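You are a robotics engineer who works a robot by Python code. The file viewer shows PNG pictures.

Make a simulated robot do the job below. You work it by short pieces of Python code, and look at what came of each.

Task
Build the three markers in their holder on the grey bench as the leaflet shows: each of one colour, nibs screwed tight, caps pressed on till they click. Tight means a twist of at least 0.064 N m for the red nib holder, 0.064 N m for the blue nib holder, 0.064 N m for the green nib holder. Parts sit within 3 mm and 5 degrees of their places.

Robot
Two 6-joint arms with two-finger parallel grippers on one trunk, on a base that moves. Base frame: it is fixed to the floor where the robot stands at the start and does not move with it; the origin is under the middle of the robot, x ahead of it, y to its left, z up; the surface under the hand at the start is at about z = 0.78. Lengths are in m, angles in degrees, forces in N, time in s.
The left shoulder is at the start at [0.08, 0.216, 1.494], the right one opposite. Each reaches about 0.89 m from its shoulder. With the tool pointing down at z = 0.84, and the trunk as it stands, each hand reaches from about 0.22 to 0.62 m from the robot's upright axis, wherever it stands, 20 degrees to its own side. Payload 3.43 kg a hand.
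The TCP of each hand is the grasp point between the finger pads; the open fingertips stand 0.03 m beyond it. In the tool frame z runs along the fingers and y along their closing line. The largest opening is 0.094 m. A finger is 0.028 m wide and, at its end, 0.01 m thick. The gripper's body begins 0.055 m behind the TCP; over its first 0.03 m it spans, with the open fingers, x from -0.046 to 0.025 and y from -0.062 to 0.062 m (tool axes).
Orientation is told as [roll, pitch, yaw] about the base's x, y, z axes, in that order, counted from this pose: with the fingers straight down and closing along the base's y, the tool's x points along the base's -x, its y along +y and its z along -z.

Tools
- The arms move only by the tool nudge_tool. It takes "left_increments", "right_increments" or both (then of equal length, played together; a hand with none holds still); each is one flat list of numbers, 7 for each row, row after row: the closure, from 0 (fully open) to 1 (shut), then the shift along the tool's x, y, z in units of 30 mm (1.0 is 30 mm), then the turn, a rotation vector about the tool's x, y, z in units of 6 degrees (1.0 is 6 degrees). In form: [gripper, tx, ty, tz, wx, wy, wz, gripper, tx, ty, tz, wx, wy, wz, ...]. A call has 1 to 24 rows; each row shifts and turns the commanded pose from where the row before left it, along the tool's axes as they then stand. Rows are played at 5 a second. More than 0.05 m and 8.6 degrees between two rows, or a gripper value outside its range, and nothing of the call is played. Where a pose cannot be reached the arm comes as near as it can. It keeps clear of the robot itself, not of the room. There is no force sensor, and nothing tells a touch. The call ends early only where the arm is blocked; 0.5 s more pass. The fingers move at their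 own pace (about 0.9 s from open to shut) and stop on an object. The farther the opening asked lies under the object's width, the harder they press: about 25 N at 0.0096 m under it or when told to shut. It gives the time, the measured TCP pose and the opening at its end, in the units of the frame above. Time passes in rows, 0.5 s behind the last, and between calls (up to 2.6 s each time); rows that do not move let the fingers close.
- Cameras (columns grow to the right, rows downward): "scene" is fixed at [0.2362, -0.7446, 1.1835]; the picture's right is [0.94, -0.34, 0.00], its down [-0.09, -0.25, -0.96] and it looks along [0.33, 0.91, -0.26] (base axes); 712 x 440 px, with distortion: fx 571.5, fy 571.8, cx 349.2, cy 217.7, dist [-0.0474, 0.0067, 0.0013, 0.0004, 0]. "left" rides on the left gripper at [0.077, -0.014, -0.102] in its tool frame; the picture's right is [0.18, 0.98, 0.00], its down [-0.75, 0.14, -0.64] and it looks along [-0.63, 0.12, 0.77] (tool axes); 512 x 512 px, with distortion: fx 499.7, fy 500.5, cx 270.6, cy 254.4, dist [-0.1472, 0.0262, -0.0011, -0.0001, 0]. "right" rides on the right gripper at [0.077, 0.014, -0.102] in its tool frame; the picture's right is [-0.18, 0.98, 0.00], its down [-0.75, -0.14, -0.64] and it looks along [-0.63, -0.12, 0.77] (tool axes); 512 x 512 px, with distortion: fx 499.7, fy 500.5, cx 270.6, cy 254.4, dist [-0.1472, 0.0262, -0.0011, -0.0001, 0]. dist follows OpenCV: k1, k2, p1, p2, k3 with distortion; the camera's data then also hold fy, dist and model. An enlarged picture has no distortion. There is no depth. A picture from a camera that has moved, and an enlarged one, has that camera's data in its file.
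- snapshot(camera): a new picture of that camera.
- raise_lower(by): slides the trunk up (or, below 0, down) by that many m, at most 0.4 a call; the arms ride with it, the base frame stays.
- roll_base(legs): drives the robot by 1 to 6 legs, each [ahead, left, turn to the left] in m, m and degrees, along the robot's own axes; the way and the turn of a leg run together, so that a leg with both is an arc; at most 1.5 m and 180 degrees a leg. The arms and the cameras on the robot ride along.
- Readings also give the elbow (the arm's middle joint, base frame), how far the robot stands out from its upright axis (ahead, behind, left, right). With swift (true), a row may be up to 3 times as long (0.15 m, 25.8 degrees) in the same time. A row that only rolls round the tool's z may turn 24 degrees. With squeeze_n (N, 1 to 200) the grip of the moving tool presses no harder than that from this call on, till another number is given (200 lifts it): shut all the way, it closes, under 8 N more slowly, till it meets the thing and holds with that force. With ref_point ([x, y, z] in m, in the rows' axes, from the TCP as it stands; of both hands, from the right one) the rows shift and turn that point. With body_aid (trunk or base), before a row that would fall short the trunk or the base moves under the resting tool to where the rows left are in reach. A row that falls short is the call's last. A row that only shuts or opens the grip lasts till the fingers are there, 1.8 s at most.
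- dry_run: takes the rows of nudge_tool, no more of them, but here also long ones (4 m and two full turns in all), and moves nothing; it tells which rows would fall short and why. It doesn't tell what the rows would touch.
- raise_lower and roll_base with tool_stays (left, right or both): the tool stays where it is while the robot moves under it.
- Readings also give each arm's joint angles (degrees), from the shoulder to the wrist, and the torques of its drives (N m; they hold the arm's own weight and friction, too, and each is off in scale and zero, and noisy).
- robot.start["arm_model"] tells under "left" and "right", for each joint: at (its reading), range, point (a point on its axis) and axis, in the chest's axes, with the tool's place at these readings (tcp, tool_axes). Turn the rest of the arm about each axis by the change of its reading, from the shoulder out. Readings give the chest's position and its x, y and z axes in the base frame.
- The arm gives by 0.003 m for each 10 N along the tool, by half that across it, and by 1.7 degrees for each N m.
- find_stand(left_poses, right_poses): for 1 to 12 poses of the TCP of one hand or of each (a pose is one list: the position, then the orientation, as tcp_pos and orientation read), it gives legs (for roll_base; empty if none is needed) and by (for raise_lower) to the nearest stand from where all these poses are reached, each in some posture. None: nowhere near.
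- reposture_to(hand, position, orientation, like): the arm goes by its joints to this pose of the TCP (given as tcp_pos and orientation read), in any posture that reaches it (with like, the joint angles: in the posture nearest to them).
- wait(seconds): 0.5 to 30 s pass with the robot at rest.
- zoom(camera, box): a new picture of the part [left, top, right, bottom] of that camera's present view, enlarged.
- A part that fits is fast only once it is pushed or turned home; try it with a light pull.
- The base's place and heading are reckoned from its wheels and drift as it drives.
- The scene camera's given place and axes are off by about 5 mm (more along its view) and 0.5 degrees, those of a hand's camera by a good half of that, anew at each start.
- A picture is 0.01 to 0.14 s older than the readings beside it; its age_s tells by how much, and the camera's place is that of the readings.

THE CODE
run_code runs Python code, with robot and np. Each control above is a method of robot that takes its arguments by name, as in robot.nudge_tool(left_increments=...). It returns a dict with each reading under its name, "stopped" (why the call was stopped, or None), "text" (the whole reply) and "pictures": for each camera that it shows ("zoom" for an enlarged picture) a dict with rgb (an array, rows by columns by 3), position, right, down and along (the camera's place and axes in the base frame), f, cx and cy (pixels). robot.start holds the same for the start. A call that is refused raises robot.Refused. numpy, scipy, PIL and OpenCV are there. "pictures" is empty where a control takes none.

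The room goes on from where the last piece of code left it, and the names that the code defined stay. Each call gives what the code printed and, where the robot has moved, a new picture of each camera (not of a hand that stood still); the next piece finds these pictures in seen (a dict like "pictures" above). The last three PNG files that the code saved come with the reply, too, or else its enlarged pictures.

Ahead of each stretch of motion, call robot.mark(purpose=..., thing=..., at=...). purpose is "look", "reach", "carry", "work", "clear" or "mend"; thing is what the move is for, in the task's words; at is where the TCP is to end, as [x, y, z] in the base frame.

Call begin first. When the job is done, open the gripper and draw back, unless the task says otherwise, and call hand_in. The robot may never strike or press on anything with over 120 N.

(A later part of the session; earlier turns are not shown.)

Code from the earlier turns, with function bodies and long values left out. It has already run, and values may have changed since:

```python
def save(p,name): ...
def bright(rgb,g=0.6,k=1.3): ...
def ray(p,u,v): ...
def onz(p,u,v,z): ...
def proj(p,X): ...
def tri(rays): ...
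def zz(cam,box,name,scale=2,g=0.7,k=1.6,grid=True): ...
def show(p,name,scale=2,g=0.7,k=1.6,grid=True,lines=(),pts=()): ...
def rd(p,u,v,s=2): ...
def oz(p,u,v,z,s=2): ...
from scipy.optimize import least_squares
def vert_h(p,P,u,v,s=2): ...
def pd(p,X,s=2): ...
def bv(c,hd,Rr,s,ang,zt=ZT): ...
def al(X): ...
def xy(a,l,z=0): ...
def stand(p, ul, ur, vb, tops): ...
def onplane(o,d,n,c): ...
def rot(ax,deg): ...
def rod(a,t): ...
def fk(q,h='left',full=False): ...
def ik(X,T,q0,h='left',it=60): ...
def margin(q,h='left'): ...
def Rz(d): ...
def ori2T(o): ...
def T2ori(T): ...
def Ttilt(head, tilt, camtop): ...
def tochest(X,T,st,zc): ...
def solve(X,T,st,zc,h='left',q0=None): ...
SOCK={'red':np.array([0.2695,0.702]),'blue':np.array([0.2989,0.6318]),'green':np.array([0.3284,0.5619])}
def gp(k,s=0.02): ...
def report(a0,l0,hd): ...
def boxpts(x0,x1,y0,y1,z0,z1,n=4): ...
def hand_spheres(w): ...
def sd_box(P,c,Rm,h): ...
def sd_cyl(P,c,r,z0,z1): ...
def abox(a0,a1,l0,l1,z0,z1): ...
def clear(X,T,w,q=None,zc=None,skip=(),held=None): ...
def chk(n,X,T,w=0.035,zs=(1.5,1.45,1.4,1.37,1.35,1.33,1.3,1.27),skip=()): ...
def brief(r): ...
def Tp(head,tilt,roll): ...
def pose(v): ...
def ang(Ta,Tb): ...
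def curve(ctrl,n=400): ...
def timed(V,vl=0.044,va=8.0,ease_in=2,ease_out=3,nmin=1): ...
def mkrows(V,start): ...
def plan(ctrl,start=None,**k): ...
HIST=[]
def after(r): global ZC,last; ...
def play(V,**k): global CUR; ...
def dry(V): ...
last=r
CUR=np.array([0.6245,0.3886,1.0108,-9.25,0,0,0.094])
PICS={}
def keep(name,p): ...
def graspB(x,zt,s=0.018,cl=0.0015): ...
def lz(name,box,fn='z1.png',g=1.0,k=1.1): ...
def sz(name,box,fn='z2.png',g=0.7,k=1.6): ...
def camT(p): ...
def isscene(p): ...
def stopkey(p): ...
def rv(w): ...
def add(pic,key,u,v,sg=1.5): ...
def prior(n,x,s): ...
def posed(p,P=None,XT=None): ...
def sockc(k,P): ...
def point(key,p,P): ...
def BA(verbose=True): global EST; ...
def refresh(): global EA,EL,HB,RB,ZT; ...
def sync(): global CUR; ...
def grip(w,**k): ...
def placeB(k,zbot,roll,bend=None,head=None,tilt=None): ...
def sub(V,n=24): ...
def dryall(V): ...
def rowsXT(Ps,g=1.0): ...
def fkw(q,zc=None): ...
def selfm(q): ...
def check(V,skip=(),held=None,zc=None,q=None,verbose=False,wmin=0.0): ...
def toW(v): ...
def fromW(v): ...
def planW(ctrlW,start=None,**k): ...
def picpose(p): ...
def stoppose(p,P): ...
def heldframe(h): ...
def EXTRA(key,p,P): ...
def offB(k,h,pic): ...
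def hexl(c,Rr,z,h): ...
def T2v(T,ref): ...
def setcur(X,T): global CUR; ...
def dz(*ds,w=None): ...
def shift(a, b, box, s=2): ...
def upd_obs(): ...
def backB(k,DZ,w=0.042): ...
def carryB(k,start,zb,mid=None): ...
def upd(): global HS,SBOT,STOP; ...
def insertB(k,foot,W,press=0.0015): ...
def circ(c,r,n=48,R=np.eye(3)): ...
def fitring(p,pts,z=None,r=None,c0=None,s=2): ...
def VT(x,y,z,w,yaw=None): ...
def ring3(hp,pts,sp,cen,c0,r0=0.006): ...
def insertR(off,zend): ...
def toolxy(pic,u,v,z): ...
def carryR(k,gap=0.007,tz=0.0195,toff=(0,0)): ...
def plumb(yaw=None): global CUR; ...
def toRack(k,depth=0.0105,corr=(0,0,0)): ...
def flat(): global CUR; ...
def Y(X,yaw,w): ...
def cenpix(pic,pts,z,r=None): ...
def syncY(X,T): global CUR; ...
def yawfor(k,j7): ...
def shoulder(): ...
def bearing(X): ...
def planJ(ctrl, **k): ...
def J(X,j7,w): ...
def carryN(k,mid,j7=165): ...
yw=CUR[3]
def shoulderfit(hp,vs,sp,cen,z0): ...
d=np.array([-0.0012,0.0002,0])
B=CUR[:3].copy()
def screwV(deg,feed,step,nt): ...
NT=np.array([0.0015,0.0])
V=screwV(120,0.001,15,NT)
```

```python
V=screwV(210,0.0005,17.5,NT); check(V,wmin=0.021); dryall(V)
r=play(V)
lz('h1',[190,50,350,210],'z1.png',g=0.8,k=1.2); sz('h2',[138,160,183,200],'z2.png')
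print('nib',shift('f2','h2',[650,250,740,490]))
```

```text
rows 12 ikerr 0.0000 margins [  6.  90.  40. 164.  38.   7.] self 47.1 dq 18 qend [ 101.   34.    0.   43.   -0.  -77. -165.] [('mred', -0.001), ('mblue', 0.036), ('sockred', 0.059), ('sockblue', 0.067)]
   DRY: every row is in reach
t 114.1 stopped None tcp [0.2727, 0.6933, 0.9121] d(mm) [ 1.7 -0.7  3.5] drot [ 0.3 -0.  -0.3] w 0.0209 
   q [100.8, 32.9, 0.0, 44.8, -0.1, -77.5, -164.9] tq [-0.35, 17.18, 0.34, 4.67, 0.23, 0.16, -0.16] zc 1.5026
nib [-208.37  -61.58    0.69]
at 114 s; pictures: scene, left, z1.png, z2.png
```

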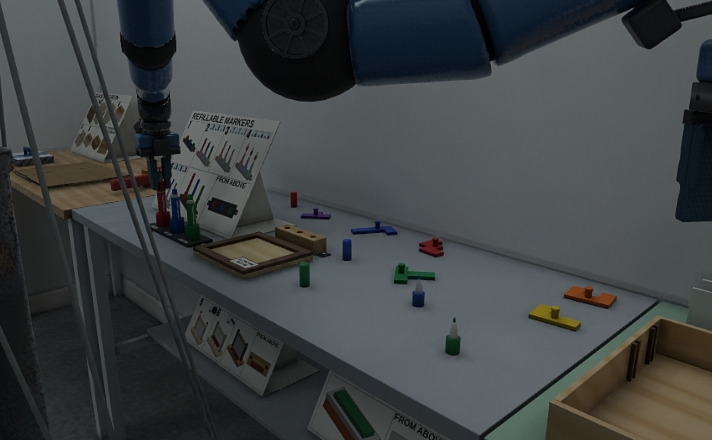

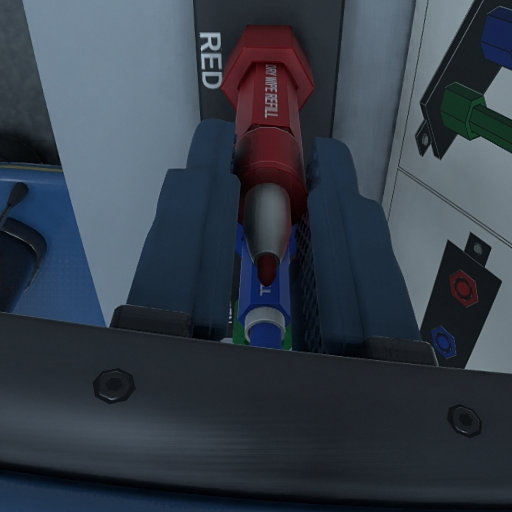

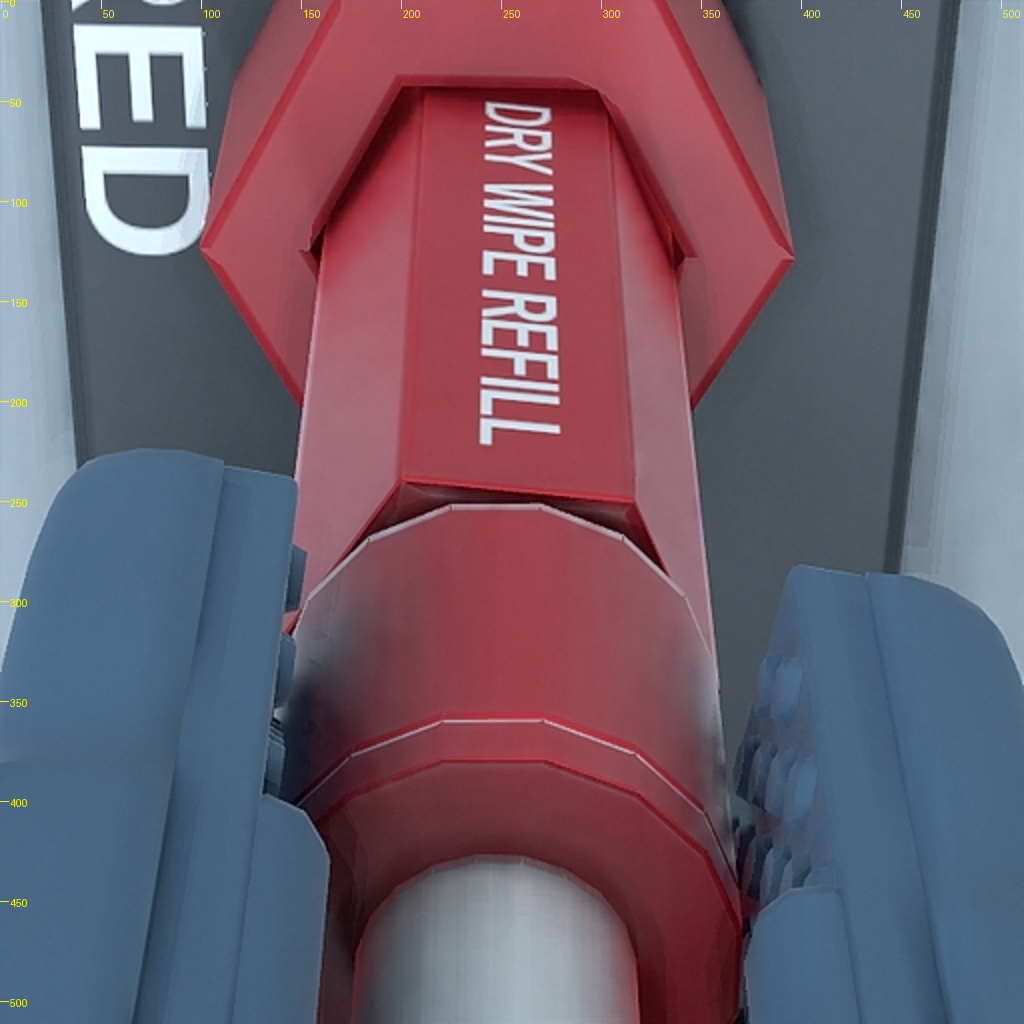

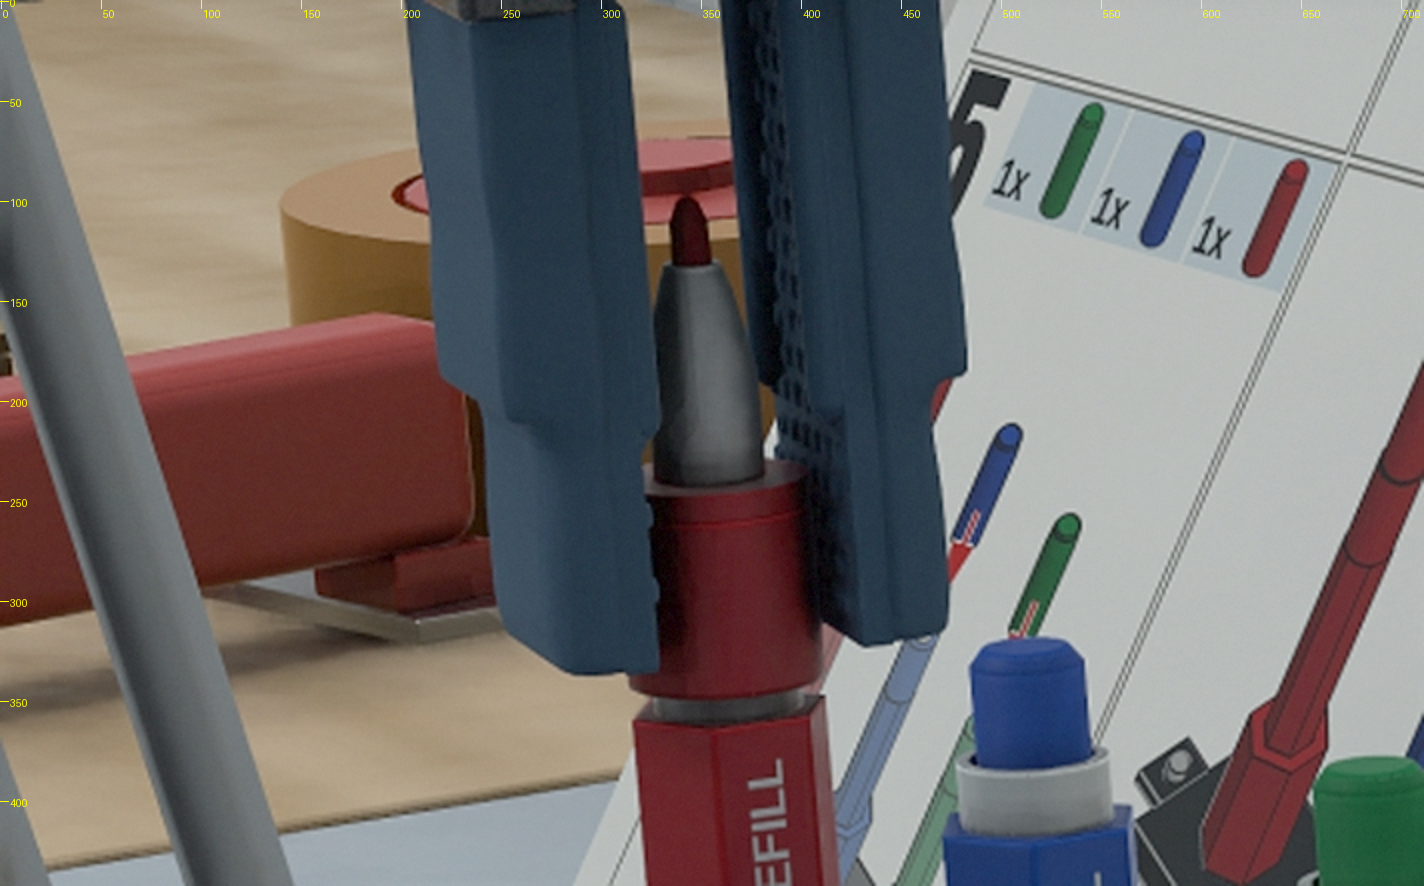

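```python
def rewind(deg,to=None,up=0.0,wopen=0.030):
    to=CUR[:3].copy() if to is None else np.array(to,float)
    V=[Y(CUR[:3]+[0,0,up],CUR[3],wopen)]
    if up: V.append(V[0])
    n=int(np.ceil(deg/23.5)); a=CUR[:3]+[0,0,up]; b=np.r_[to[:2],a[2]]
    for i in range(1,n+1): V.append(Y(a+(b-a)*i/n,CUR[3]+deg*i/n,wopen))
    v=list(V[-1]); v[6]=0; V.append(v)
    return np.array(V)
X,T=pose(CUR); ax=X+T@[NT[0],0,0]+[0,0.0007,0]
# unload first, then open
V=np.r_[dz(0.003),0*dz(0)][:1]; r=play(V)
V=rewind(333,to=ax); check(V[:-1])
r=play(V,squeeze_n=12)
lz('i1',[190,50,350,210],'z1.png',g=0.8,k=1.2); sz('i2',[138,160,183,200],'z2.png')
```

```text
t 114.6 stopped None tcp [0.2722, 0.6916, 0.9125] d(mm) [ 1.2 -2.4  0.9] drot [ 0.4  0.2 -0.2] w 0.0209 
   q [100.8, 32.5, 0.0, 45.8, 0.0, -78.1, -164.9] tq [-0.31, 18.43, -0.34, 5.79, 0.13, 0.05, -0.07] zc 1.5043
rows 16 ikerr 0.0000 margins [  6.  90.  41. 164.  38.   4.] self 47.0 dq 22 qend [101.  34.   0.  43.  -0. -77. 168.] [('mred', 0.003), ('mblue', 0.034), ('sockred', 0.062), ('sockblue', 0.067)]
t 120.0 stopped None tcp [0.2725, 0.6956, 0.9136] d(mm) [ 1.8 -0.5  2. ] drot [ 0.1 -0.   0.3] w 0.0209 
   q [100.9, 33.4, 0.0, 44.2, 0.1, -77.6, 168.5] tq [-0.57, 17.36, -0.1, 5.48, -0.12, -0.14, -0.13] zc 1.5043
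at 120 s; pictures: scene, left, z1.png, z2.png
```

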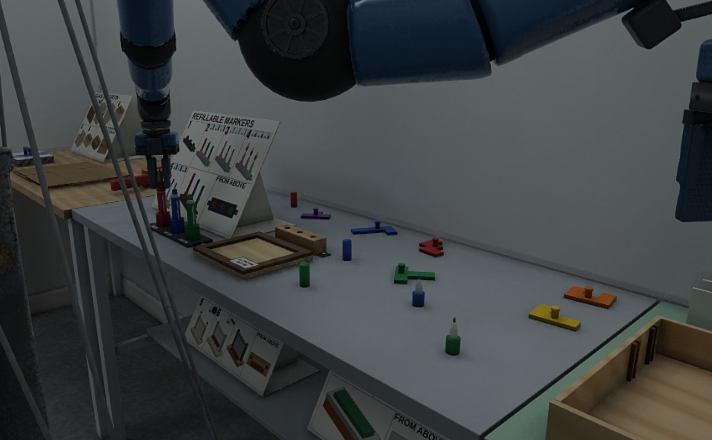

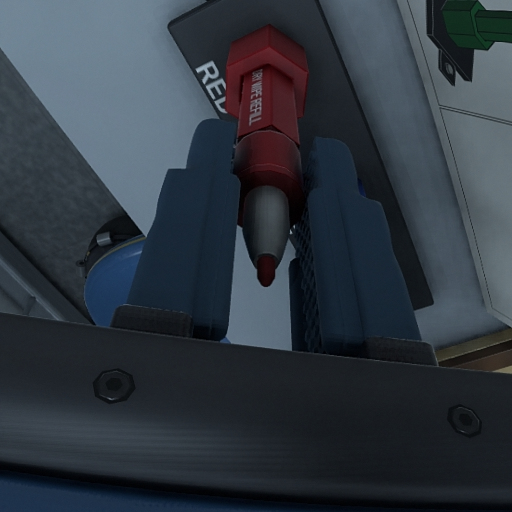

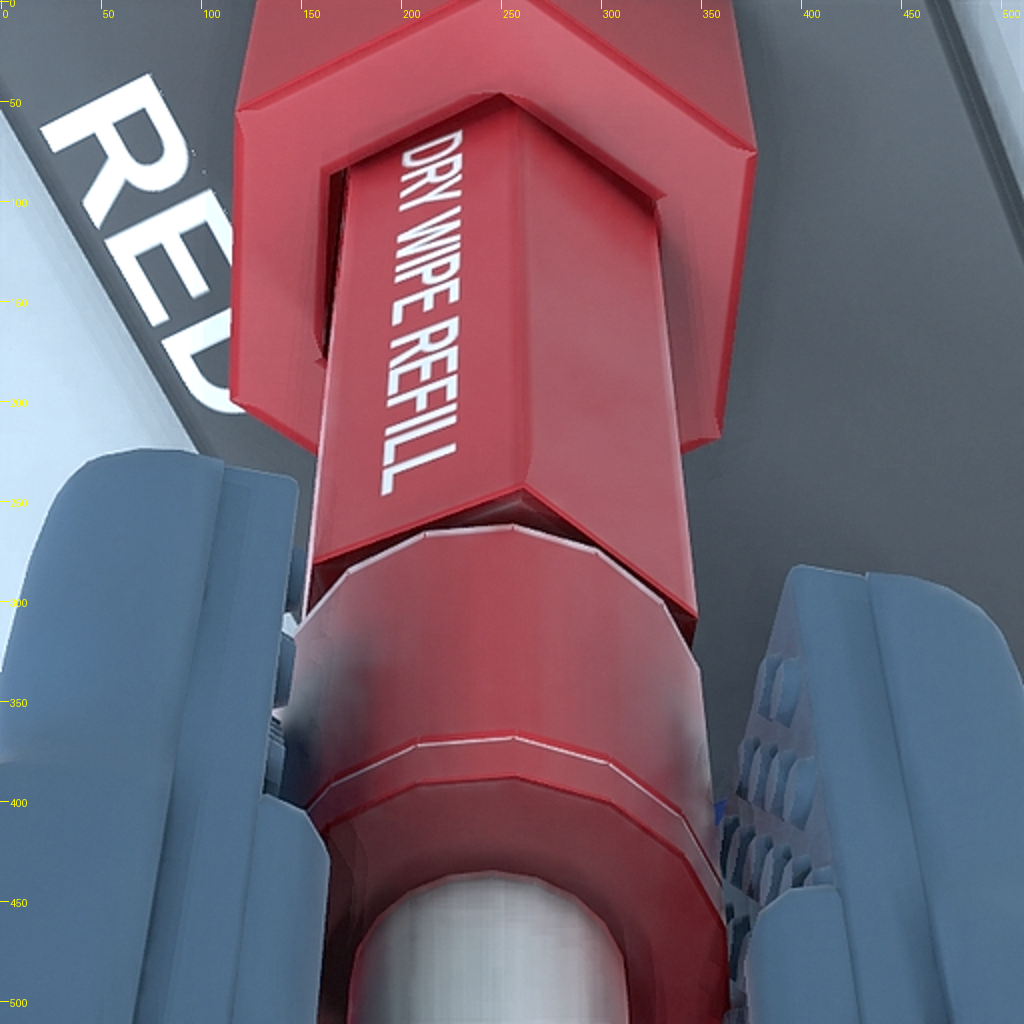

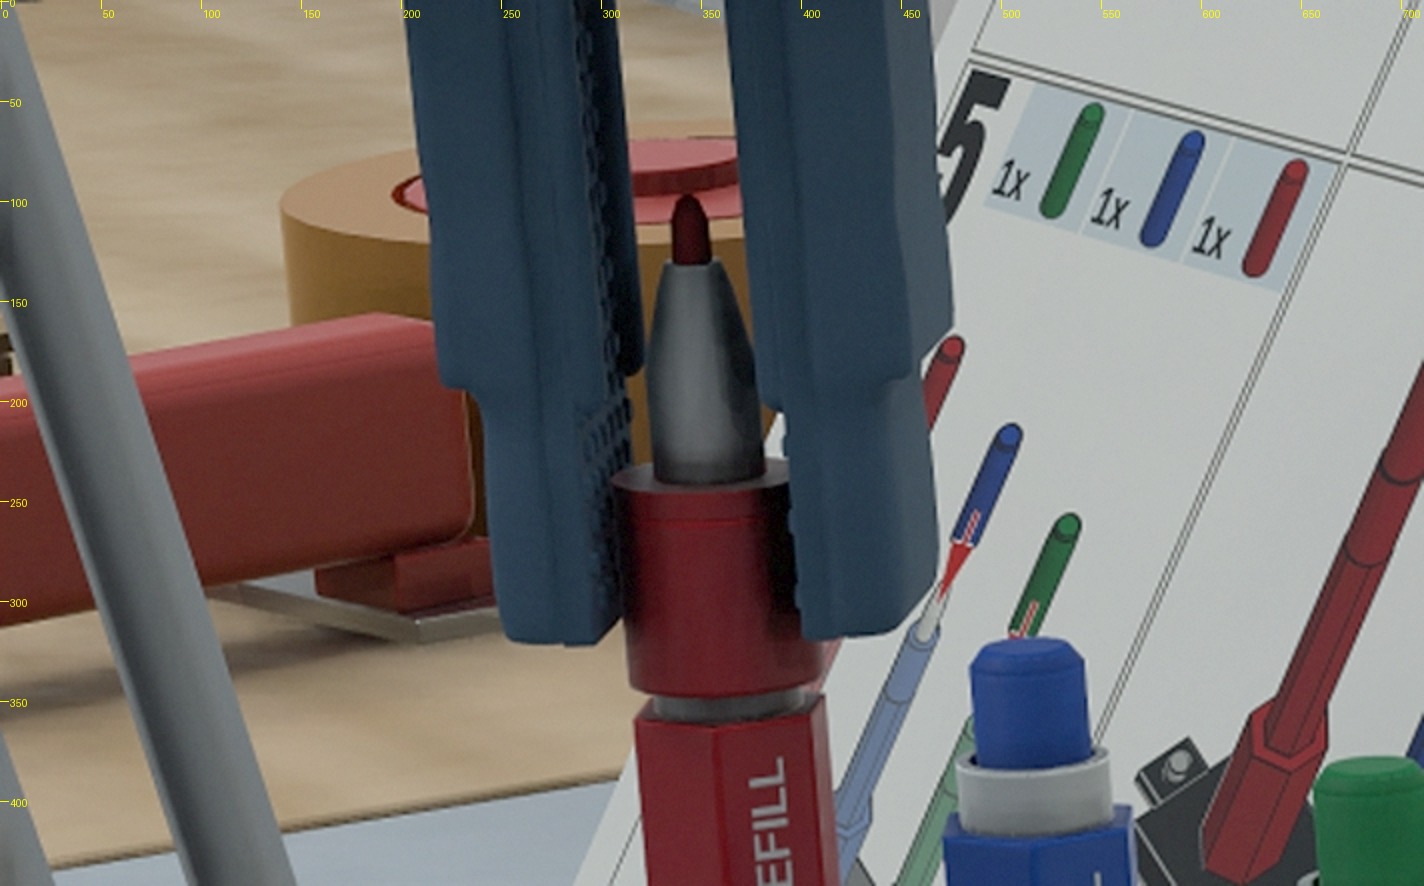

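```python
def ringtool(pic,pts,r=0.0105,z0=0.035):
    q=posed(PICS[pic],XT=(np.zeros(3),np.eye(3)))
    def f(x): return [(np.linalg.norm(oz(q,u,v,x[2])[:2]-x[:2])-r)*1e4 for u,v in pts]
    o=least_squares(f,[0,0,z0],x_scale=1e-3); 
    o2=least_squares(lambda x:f([x[0],x[1],z0]),[0,0],x_scale=1e-3)
    print('  free',o.x.round(4),'with z fixed',o2.x.round(4)); return np.r_[o2.x,z0]
ringtool('c1',[(451,504),(541,504),(626,537),(686,596),(716,665),(367,540),(308,598)],z0=0.0347)
NT=ringtool('i1',[(424,532),(513,523),(599,549),(665,600),(699,668),(347,570),(296,630)],z0=0.0347+0.0016)[:2]
NT[1]=0
V=screwV(335,0.0017,21,NT); check(V,wmin=0.021)
r=play(V)
lz('j1',[190,50,350,210],'z1.png',g=0.8,k=1.2); sz('j2',[138,160,183,200],'z2.png')
```

```text
free [ 0.0016 -0.      0.0344] with z fixed [ 0.0015 -0.    ]
  free [-0.0004 -0.0001  0.0364] with z fixed [-0.0004 -0.0001]
rows 16 ikerr 0.0000 margins [  6.  90.  40. 164.  38.   5.] self 47.5 dq 21 qend [ 101.   34.    0.   42.   -0.  -76. -167.] [('mred', -0.002), ('mblue', 0.038), ('sockred', 0.06), ('sockblue', 0.069)]
t 123.6 stopped None tcp [0.271, 0.6952, 0.9118] d(mm) [ 0.5 -0.9  1.9] drot [ 0.1 -0.1  0.1] w 0.0208 
   q [100.9, 33.5, 0.0, 43.9, 0.1, -77.3, -166.8] tq [-1.36, 17.22, 0.19, 5.28, -0.14, -0.03, -0.13] zc 1.5044
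at 124 s; pictures: scene, left, z1.png, z2.png
```

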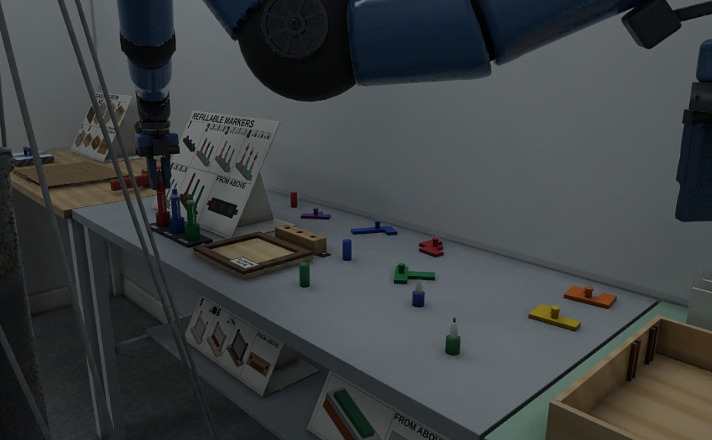

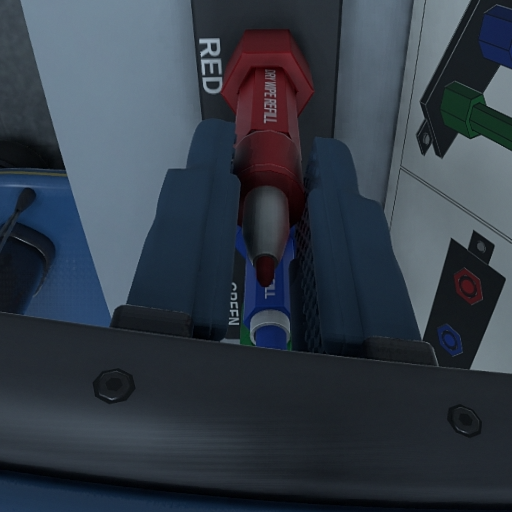

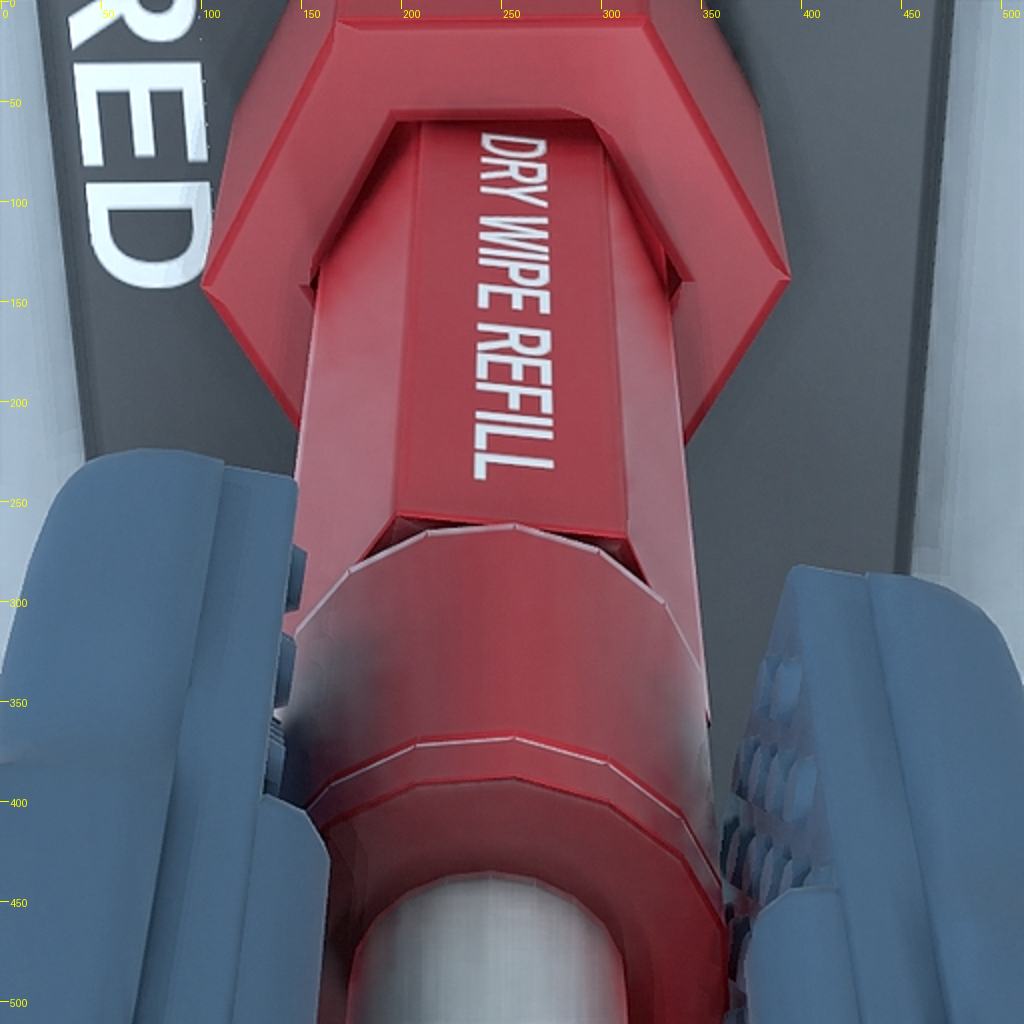

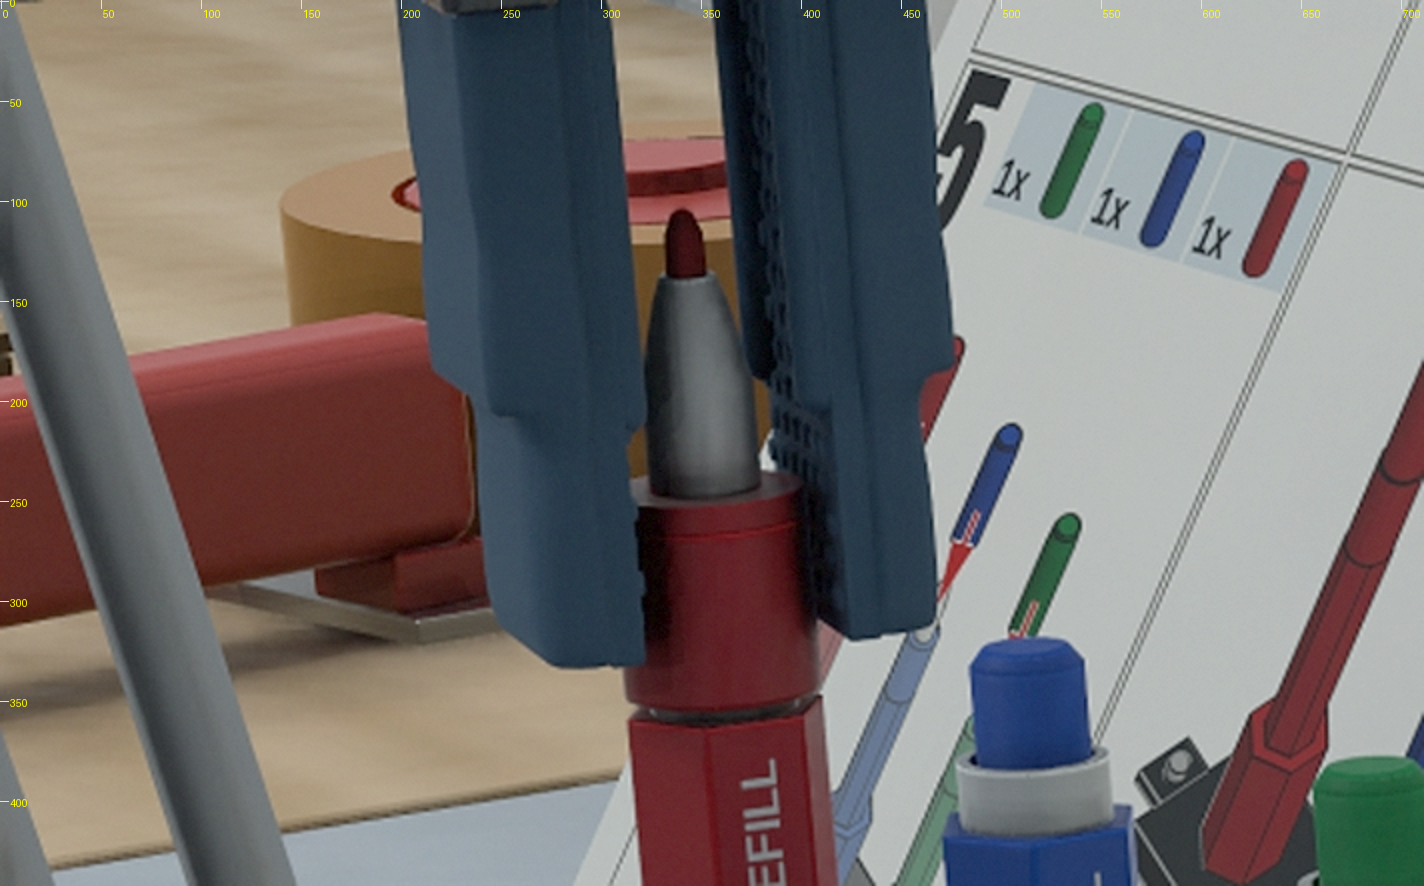

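```python
print(last['text'])
lz('k1',[190,50,350,210],'z1.png'); sz('k2',[138,160,183,200],'z2.png')
```

```text
clock: 123.6
left_tcp_pos: [0.271, 0.6952, 0.9118]
left_orientation: [0.1, 0.1, -78.1]
left_grip_width: 0.0208
left_joint angles: [100.9, 33.5, 0.0, 43.9, 0.1, -77.3, -166.8]
left_joint torques: [-1.36, 17.22, 0.19, 5.28, -0.14, -0.03, -0.13]
left_elbow: [0.2651, 0.3948, 1.2223]
right_tcp_pos: [0.6266, -0.4893, 1.0963]
right_orientation: [0.0, 0.0, -12.2]
right_grip_width: 0.094
right_joint angles: [14.4, 29.1, 0.0, 85.1, 0.0, -114.2, -14.4]
right_joint torques: [1.25, 16.0, -1.61, 7.34, -0.31, -0.34, -0.32]
right_elbow: [0.3568, -0.3531, 1.2034]
left joints allow a turn about the tool's z of: [0.0, -340.0]
trunk travel left (down, up): [-0.836, 0.004]
robot x, y, heading: [0.1356, -0.0322, -12.2]
stands out: [0.625, 0.398, 0.83, 0.405]
chest position: [0.1352, -0.0319, 1.5044]
chest axes: [[0.9773, -0.2119, -0.0001], [0.2119, 0.9773, 0.0], [0.0001, 0.0, 1.0]]
at 124 s; pictures: z1.png, z2.png
```

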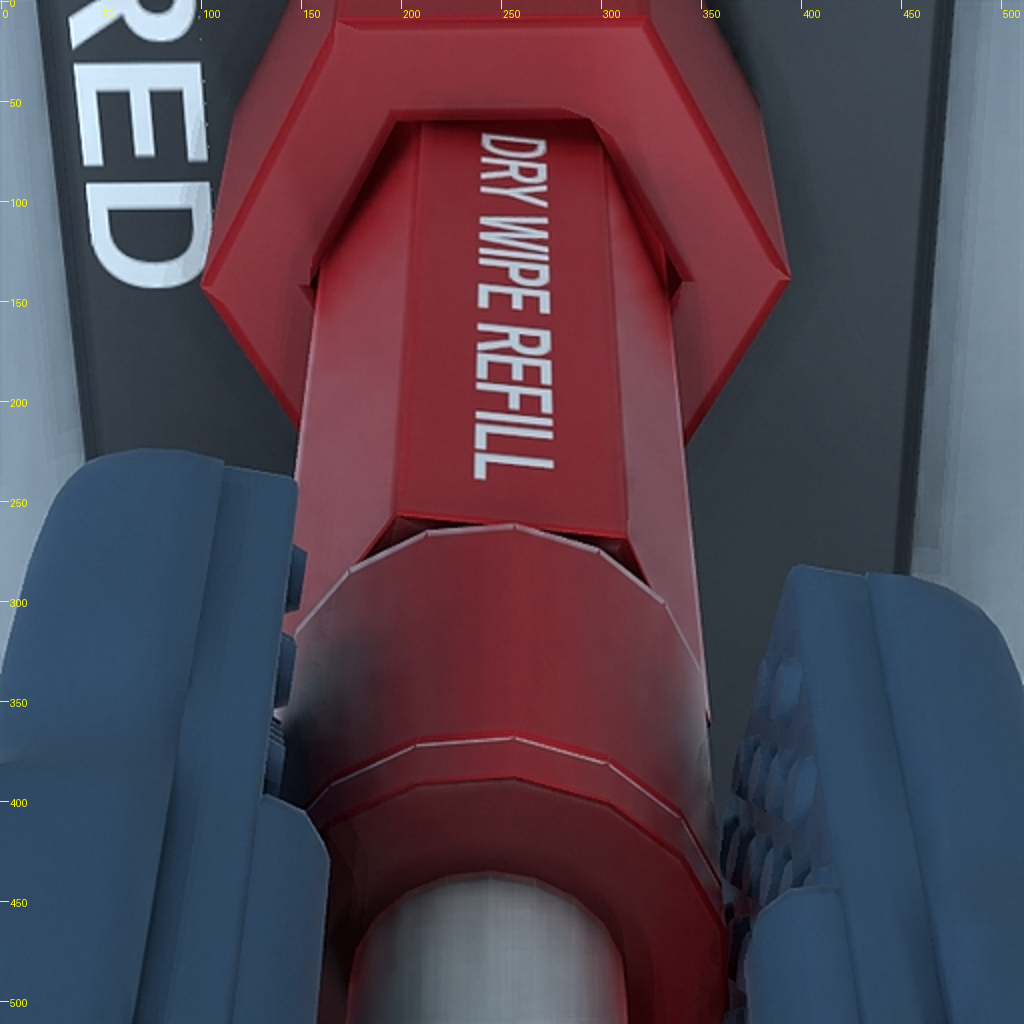

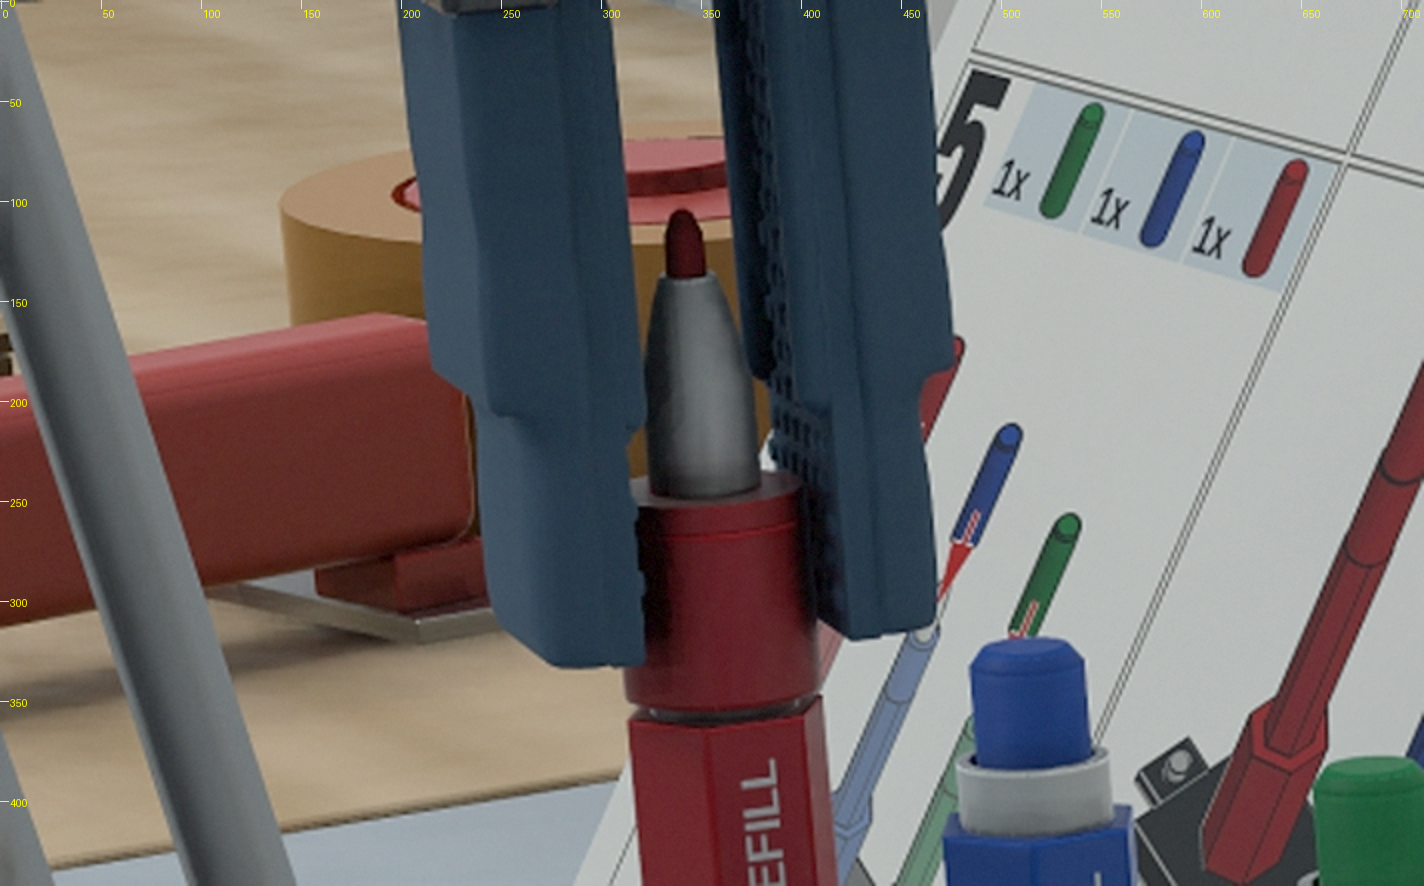

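```python
for c,r in HIST[-8:]:
    print(c.round(4), r['left_tcp_pos'], r['left_orientation'], r['left_grip_width'], r['left_joint angles'][-1], r['left_joint torques'][-1])
X,T=pose(CUR); print(X+T@[NT[0],NT[1],0], SOCK)
```

```text
[  0.2714   0.6938   0.9131 253.8218   0.       0.       0.    ] [0.273, 0.6921, 0.9138] [-0.1, 0.1, -106.2] 0.0209 165.3 -0.16
[  0.2702   0.694    0.9126 253.8218   0.       0.       0.    ] [0.2723, 0.6932, 0.9124] [0.0, 0.0, -106.2] 0.0209 165.1 -0.11
[  0.2702   0.694    0.9101 253.8218   0.       0.       0.    ] [0.2723, 0.6933, 0.9124] [0.0, 0.1, -106.2] 0.0209 165.1 -0.1
[  0.2696   0.6965   0.9091 133.8218   0.       0.       0.    ] [0.2706, 0.6965, 0.9126] [-0.2, -0.2, 133.8] 0.0209 45.0 -0.19
[  0.271    0.694    0.9086 -76.1782   0.       0.       0.    ] [0.2727, 0.6933, 0.9121] [0.1, 0.3, -76.5] 0.0209 -164.9 -0.16
[  0.271    0.694    0.9116 -76.1782   0.       0.       0.    ] [0.2722, 0.6916, 0.9125] [-0.1, 0.4, -76.4] 0.0209 -164.9 -0.07
[  0.2707   0.6961   0.9116 256.8218   0.       0.       0.    ] [0.2725, 0.6956, 0.9136] [0.0, 0.1, -102.9] 0.0209 168.5 -0.13
[  0.2705   0.6961   0.9099 -78.1782   0.       0.       0.    ] [0.271, 0.6952, 0.9118] [0.1, 0.1, -78.1] 0.0208 -166.8 -0.13
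[0.2706 0.6958 0.9099] {'red': array([0.2714, 0.6947]), 'blue': array([0.3008, 0.6259]), 'green': array([0.3303, 0.5571])}
at 124 s; pictures: none, as the robot has not moved
```

```python
robot.mark(purpose='work',thing='red nib holder',at=[0.2707,0.6958,0.9085])
r=play(rewind(335,to=[0.2707,0.6958,0.9099]),squeeze_n=12)
lz('l1',[190,50,350,210],'z1.png'); 
NT=np.array([-0.0002,0.])
r=play(screwV(335,0.0015,21,NT),squeeze_n=12)
lz('m1',[190,50,350,210],'z2.png'); sz('m2',[138,160,183,200],'z3.png')
```

```text
t 128.8 stopped None tcp [0.2725, 0.6948, 0.9107] d(mm) [ 1.8 -1.   0.8] drot [-0.1  0.1 -0. ] w 0.0208 
   q [100.8, 33.5, 0.0, 43.8, -0.1, -77.4, 168.2] tq [-0.61, 18.06, -0.16, 5.48, 0.01, -0.04, -0.15] zc 1.5043
t 132.5 stopped None tcp [0.2725, 0.6946, 0.9104] d(mm) [ 1.9 -1.2  2. ] drot [ 0.1  0.1 -0.4] w 0.0206 
   q [100.8, 33.7, 0.0, 43.2, -0.2, -76.9, -167.1] tq [-0.24, 17.46, -0.08, 5.71, 0.04, 0.01, -0.2] zc 1.5043
at 132 s; pictures: scene, z1.png, z2.png, z3.png
```

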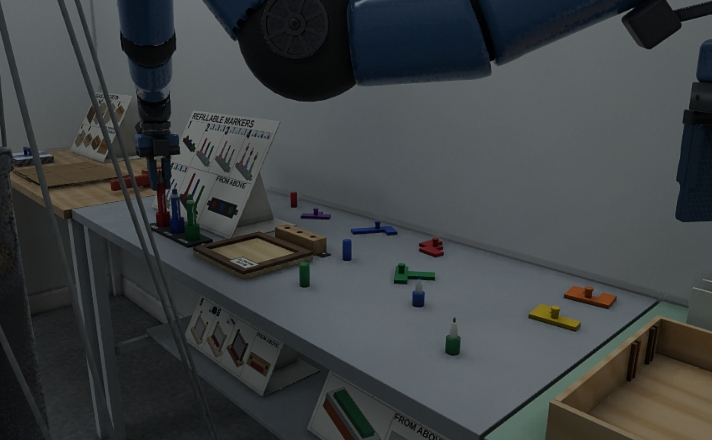

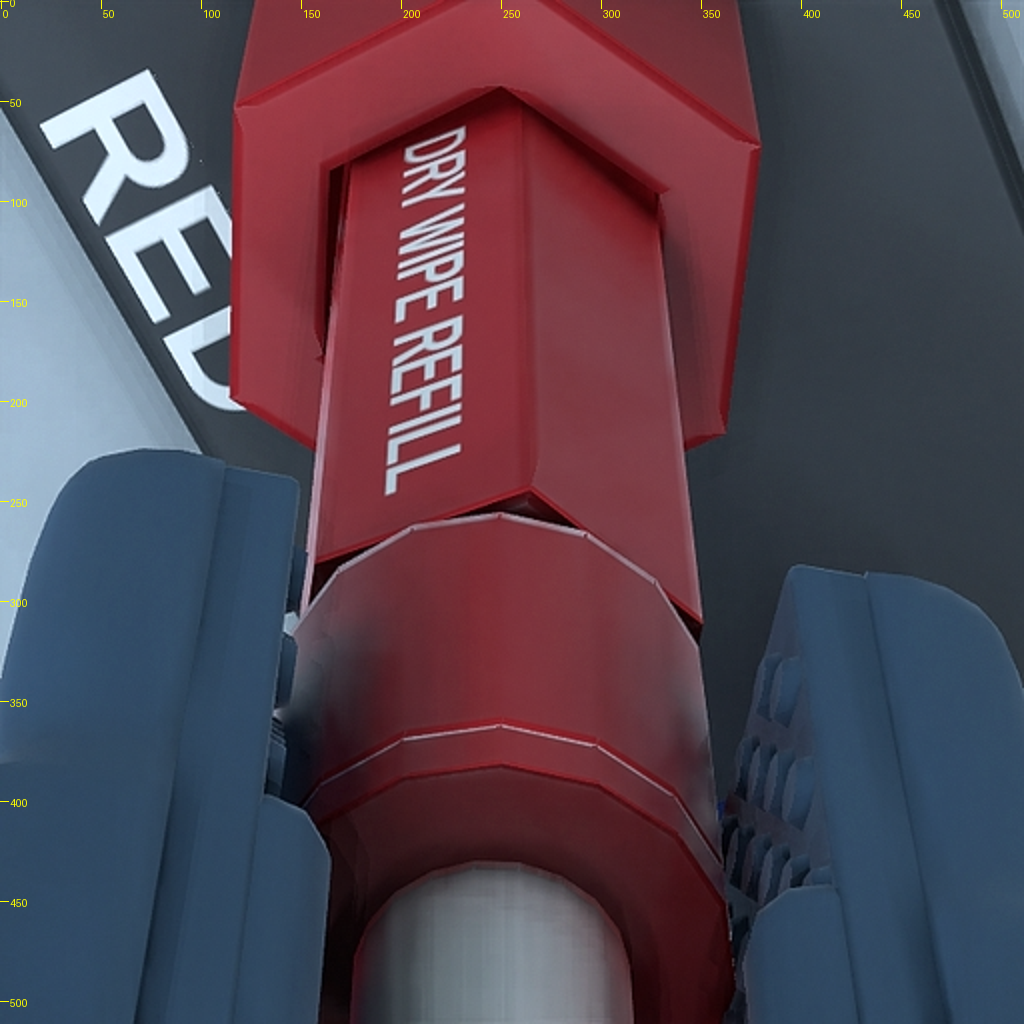

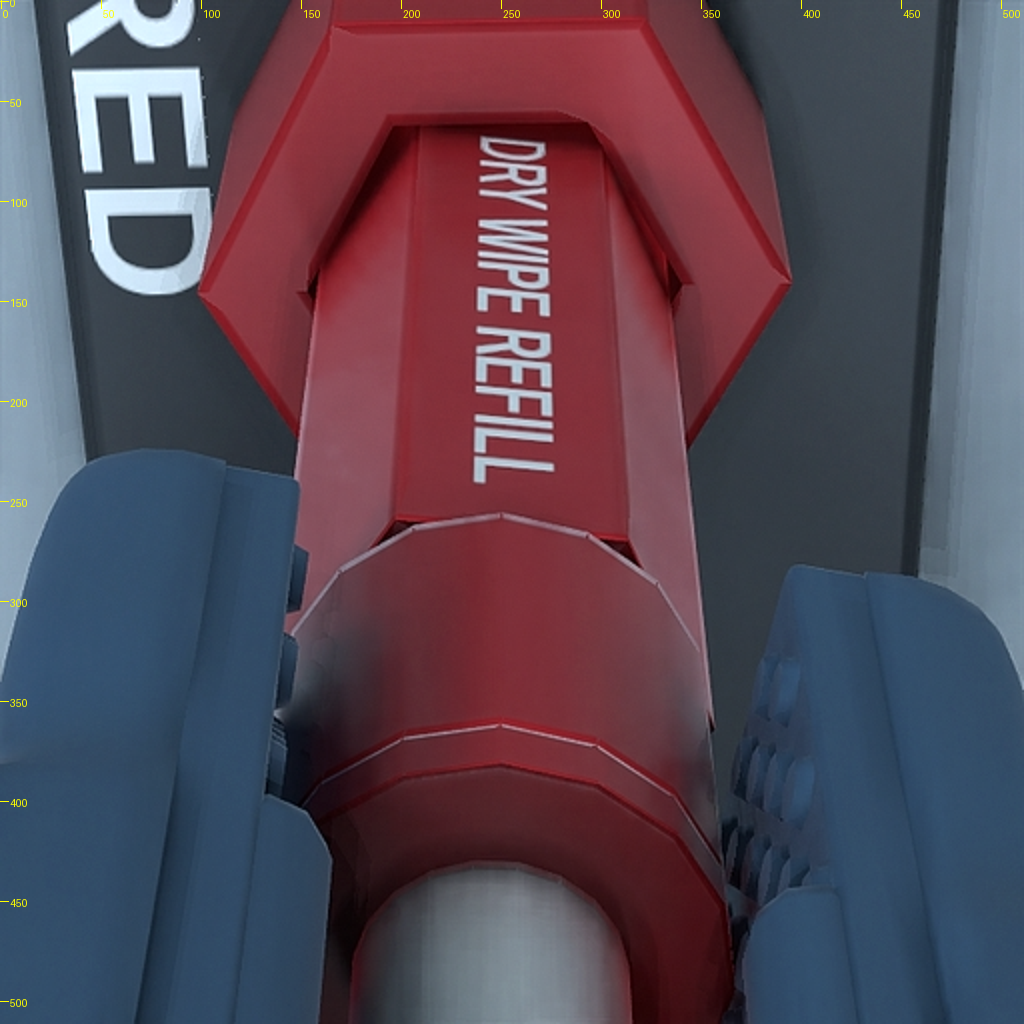

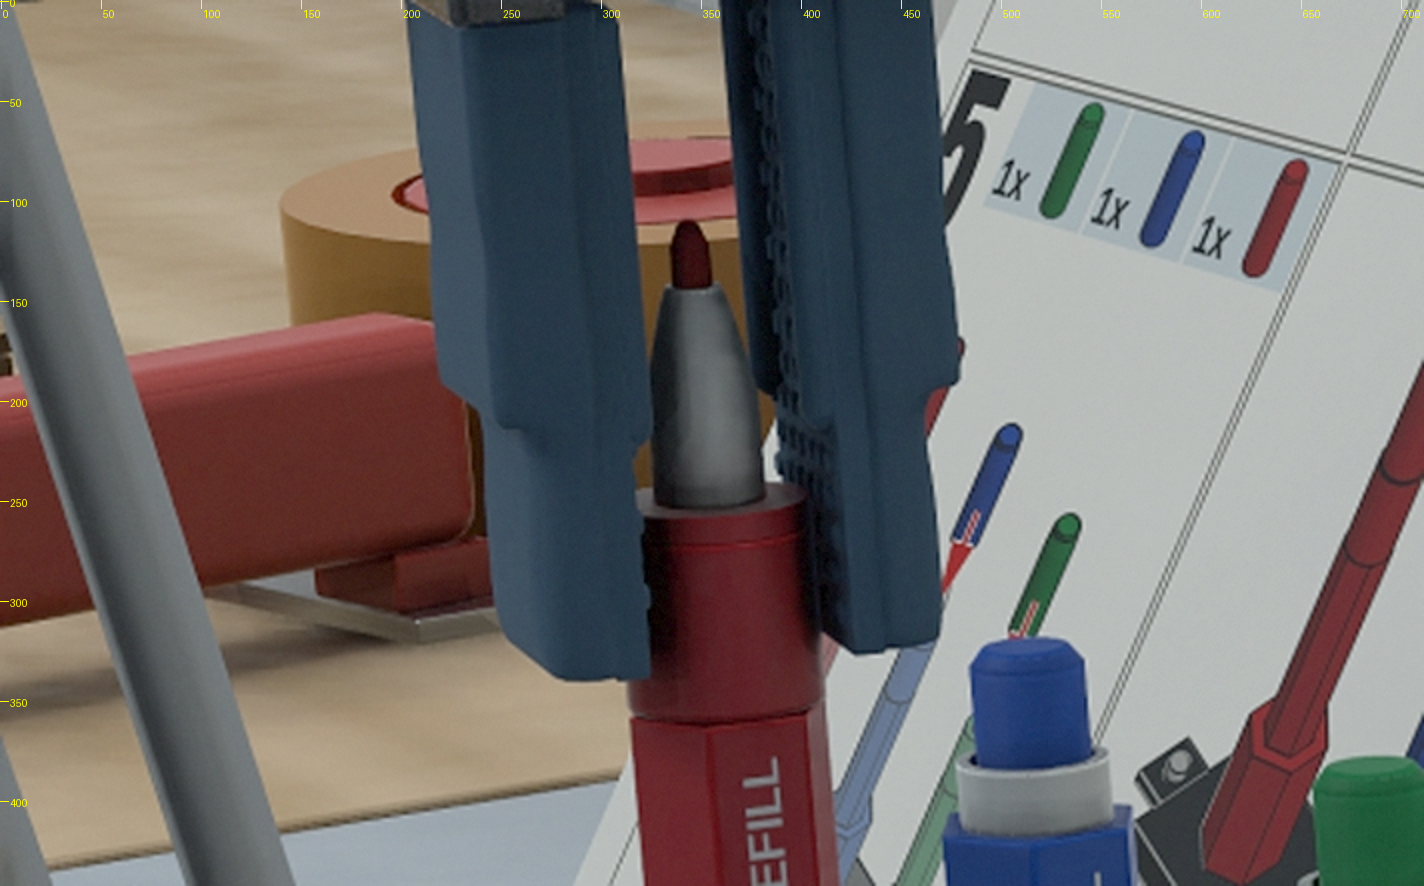

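```python
robot.mark(purpose='work',thing='red nib holder',at=[0.2707,0.6958,0.908])
r=play(rewind(335,to=[0.2707,0.6958,0.9084]),squeeze_n=12)
lz('n1',[190,50,350,210],'z1.png'); 
r=play(screwV(140,0.0005,20,NT),squeeze_n=12)
lz('o1',[190,50,350,210],'z2.png'); sz('o2',[138,160,183,200],'z3.png')
```

```text
t 137.7 stopped None tcp [0.2721, 0.6947, 0.9086] d(mm) [ 1.4 -1.1  0.2] drot [ 0.3  0.1 -0.2] w 0.0205 
   q [100.7, 33.5, 0.0, 43.5, -0.1, -76.7, 168.1] tq [-1.15, 17.83, 0.05, 5.65, -0.14, 0.0, -0.1] zc 1.5044
t 139.5 stopped None tcp [0.2714, 0.6955, 0.9096] d(mm) [0.7 0.1 1.7] drot [ 0.  -0.2 -0.1] w 0.0204 
   q [100.9, 33.8, 0.0, 42.9, 0.1, -76.7, 28.1] tq [-1.47, 18.32, 0.41, 6.61, 0.17, 0.28, -0.18] zc 1.5043
at 140 s; pictures: scene, left, z1.png, z2.png, z3.png
```

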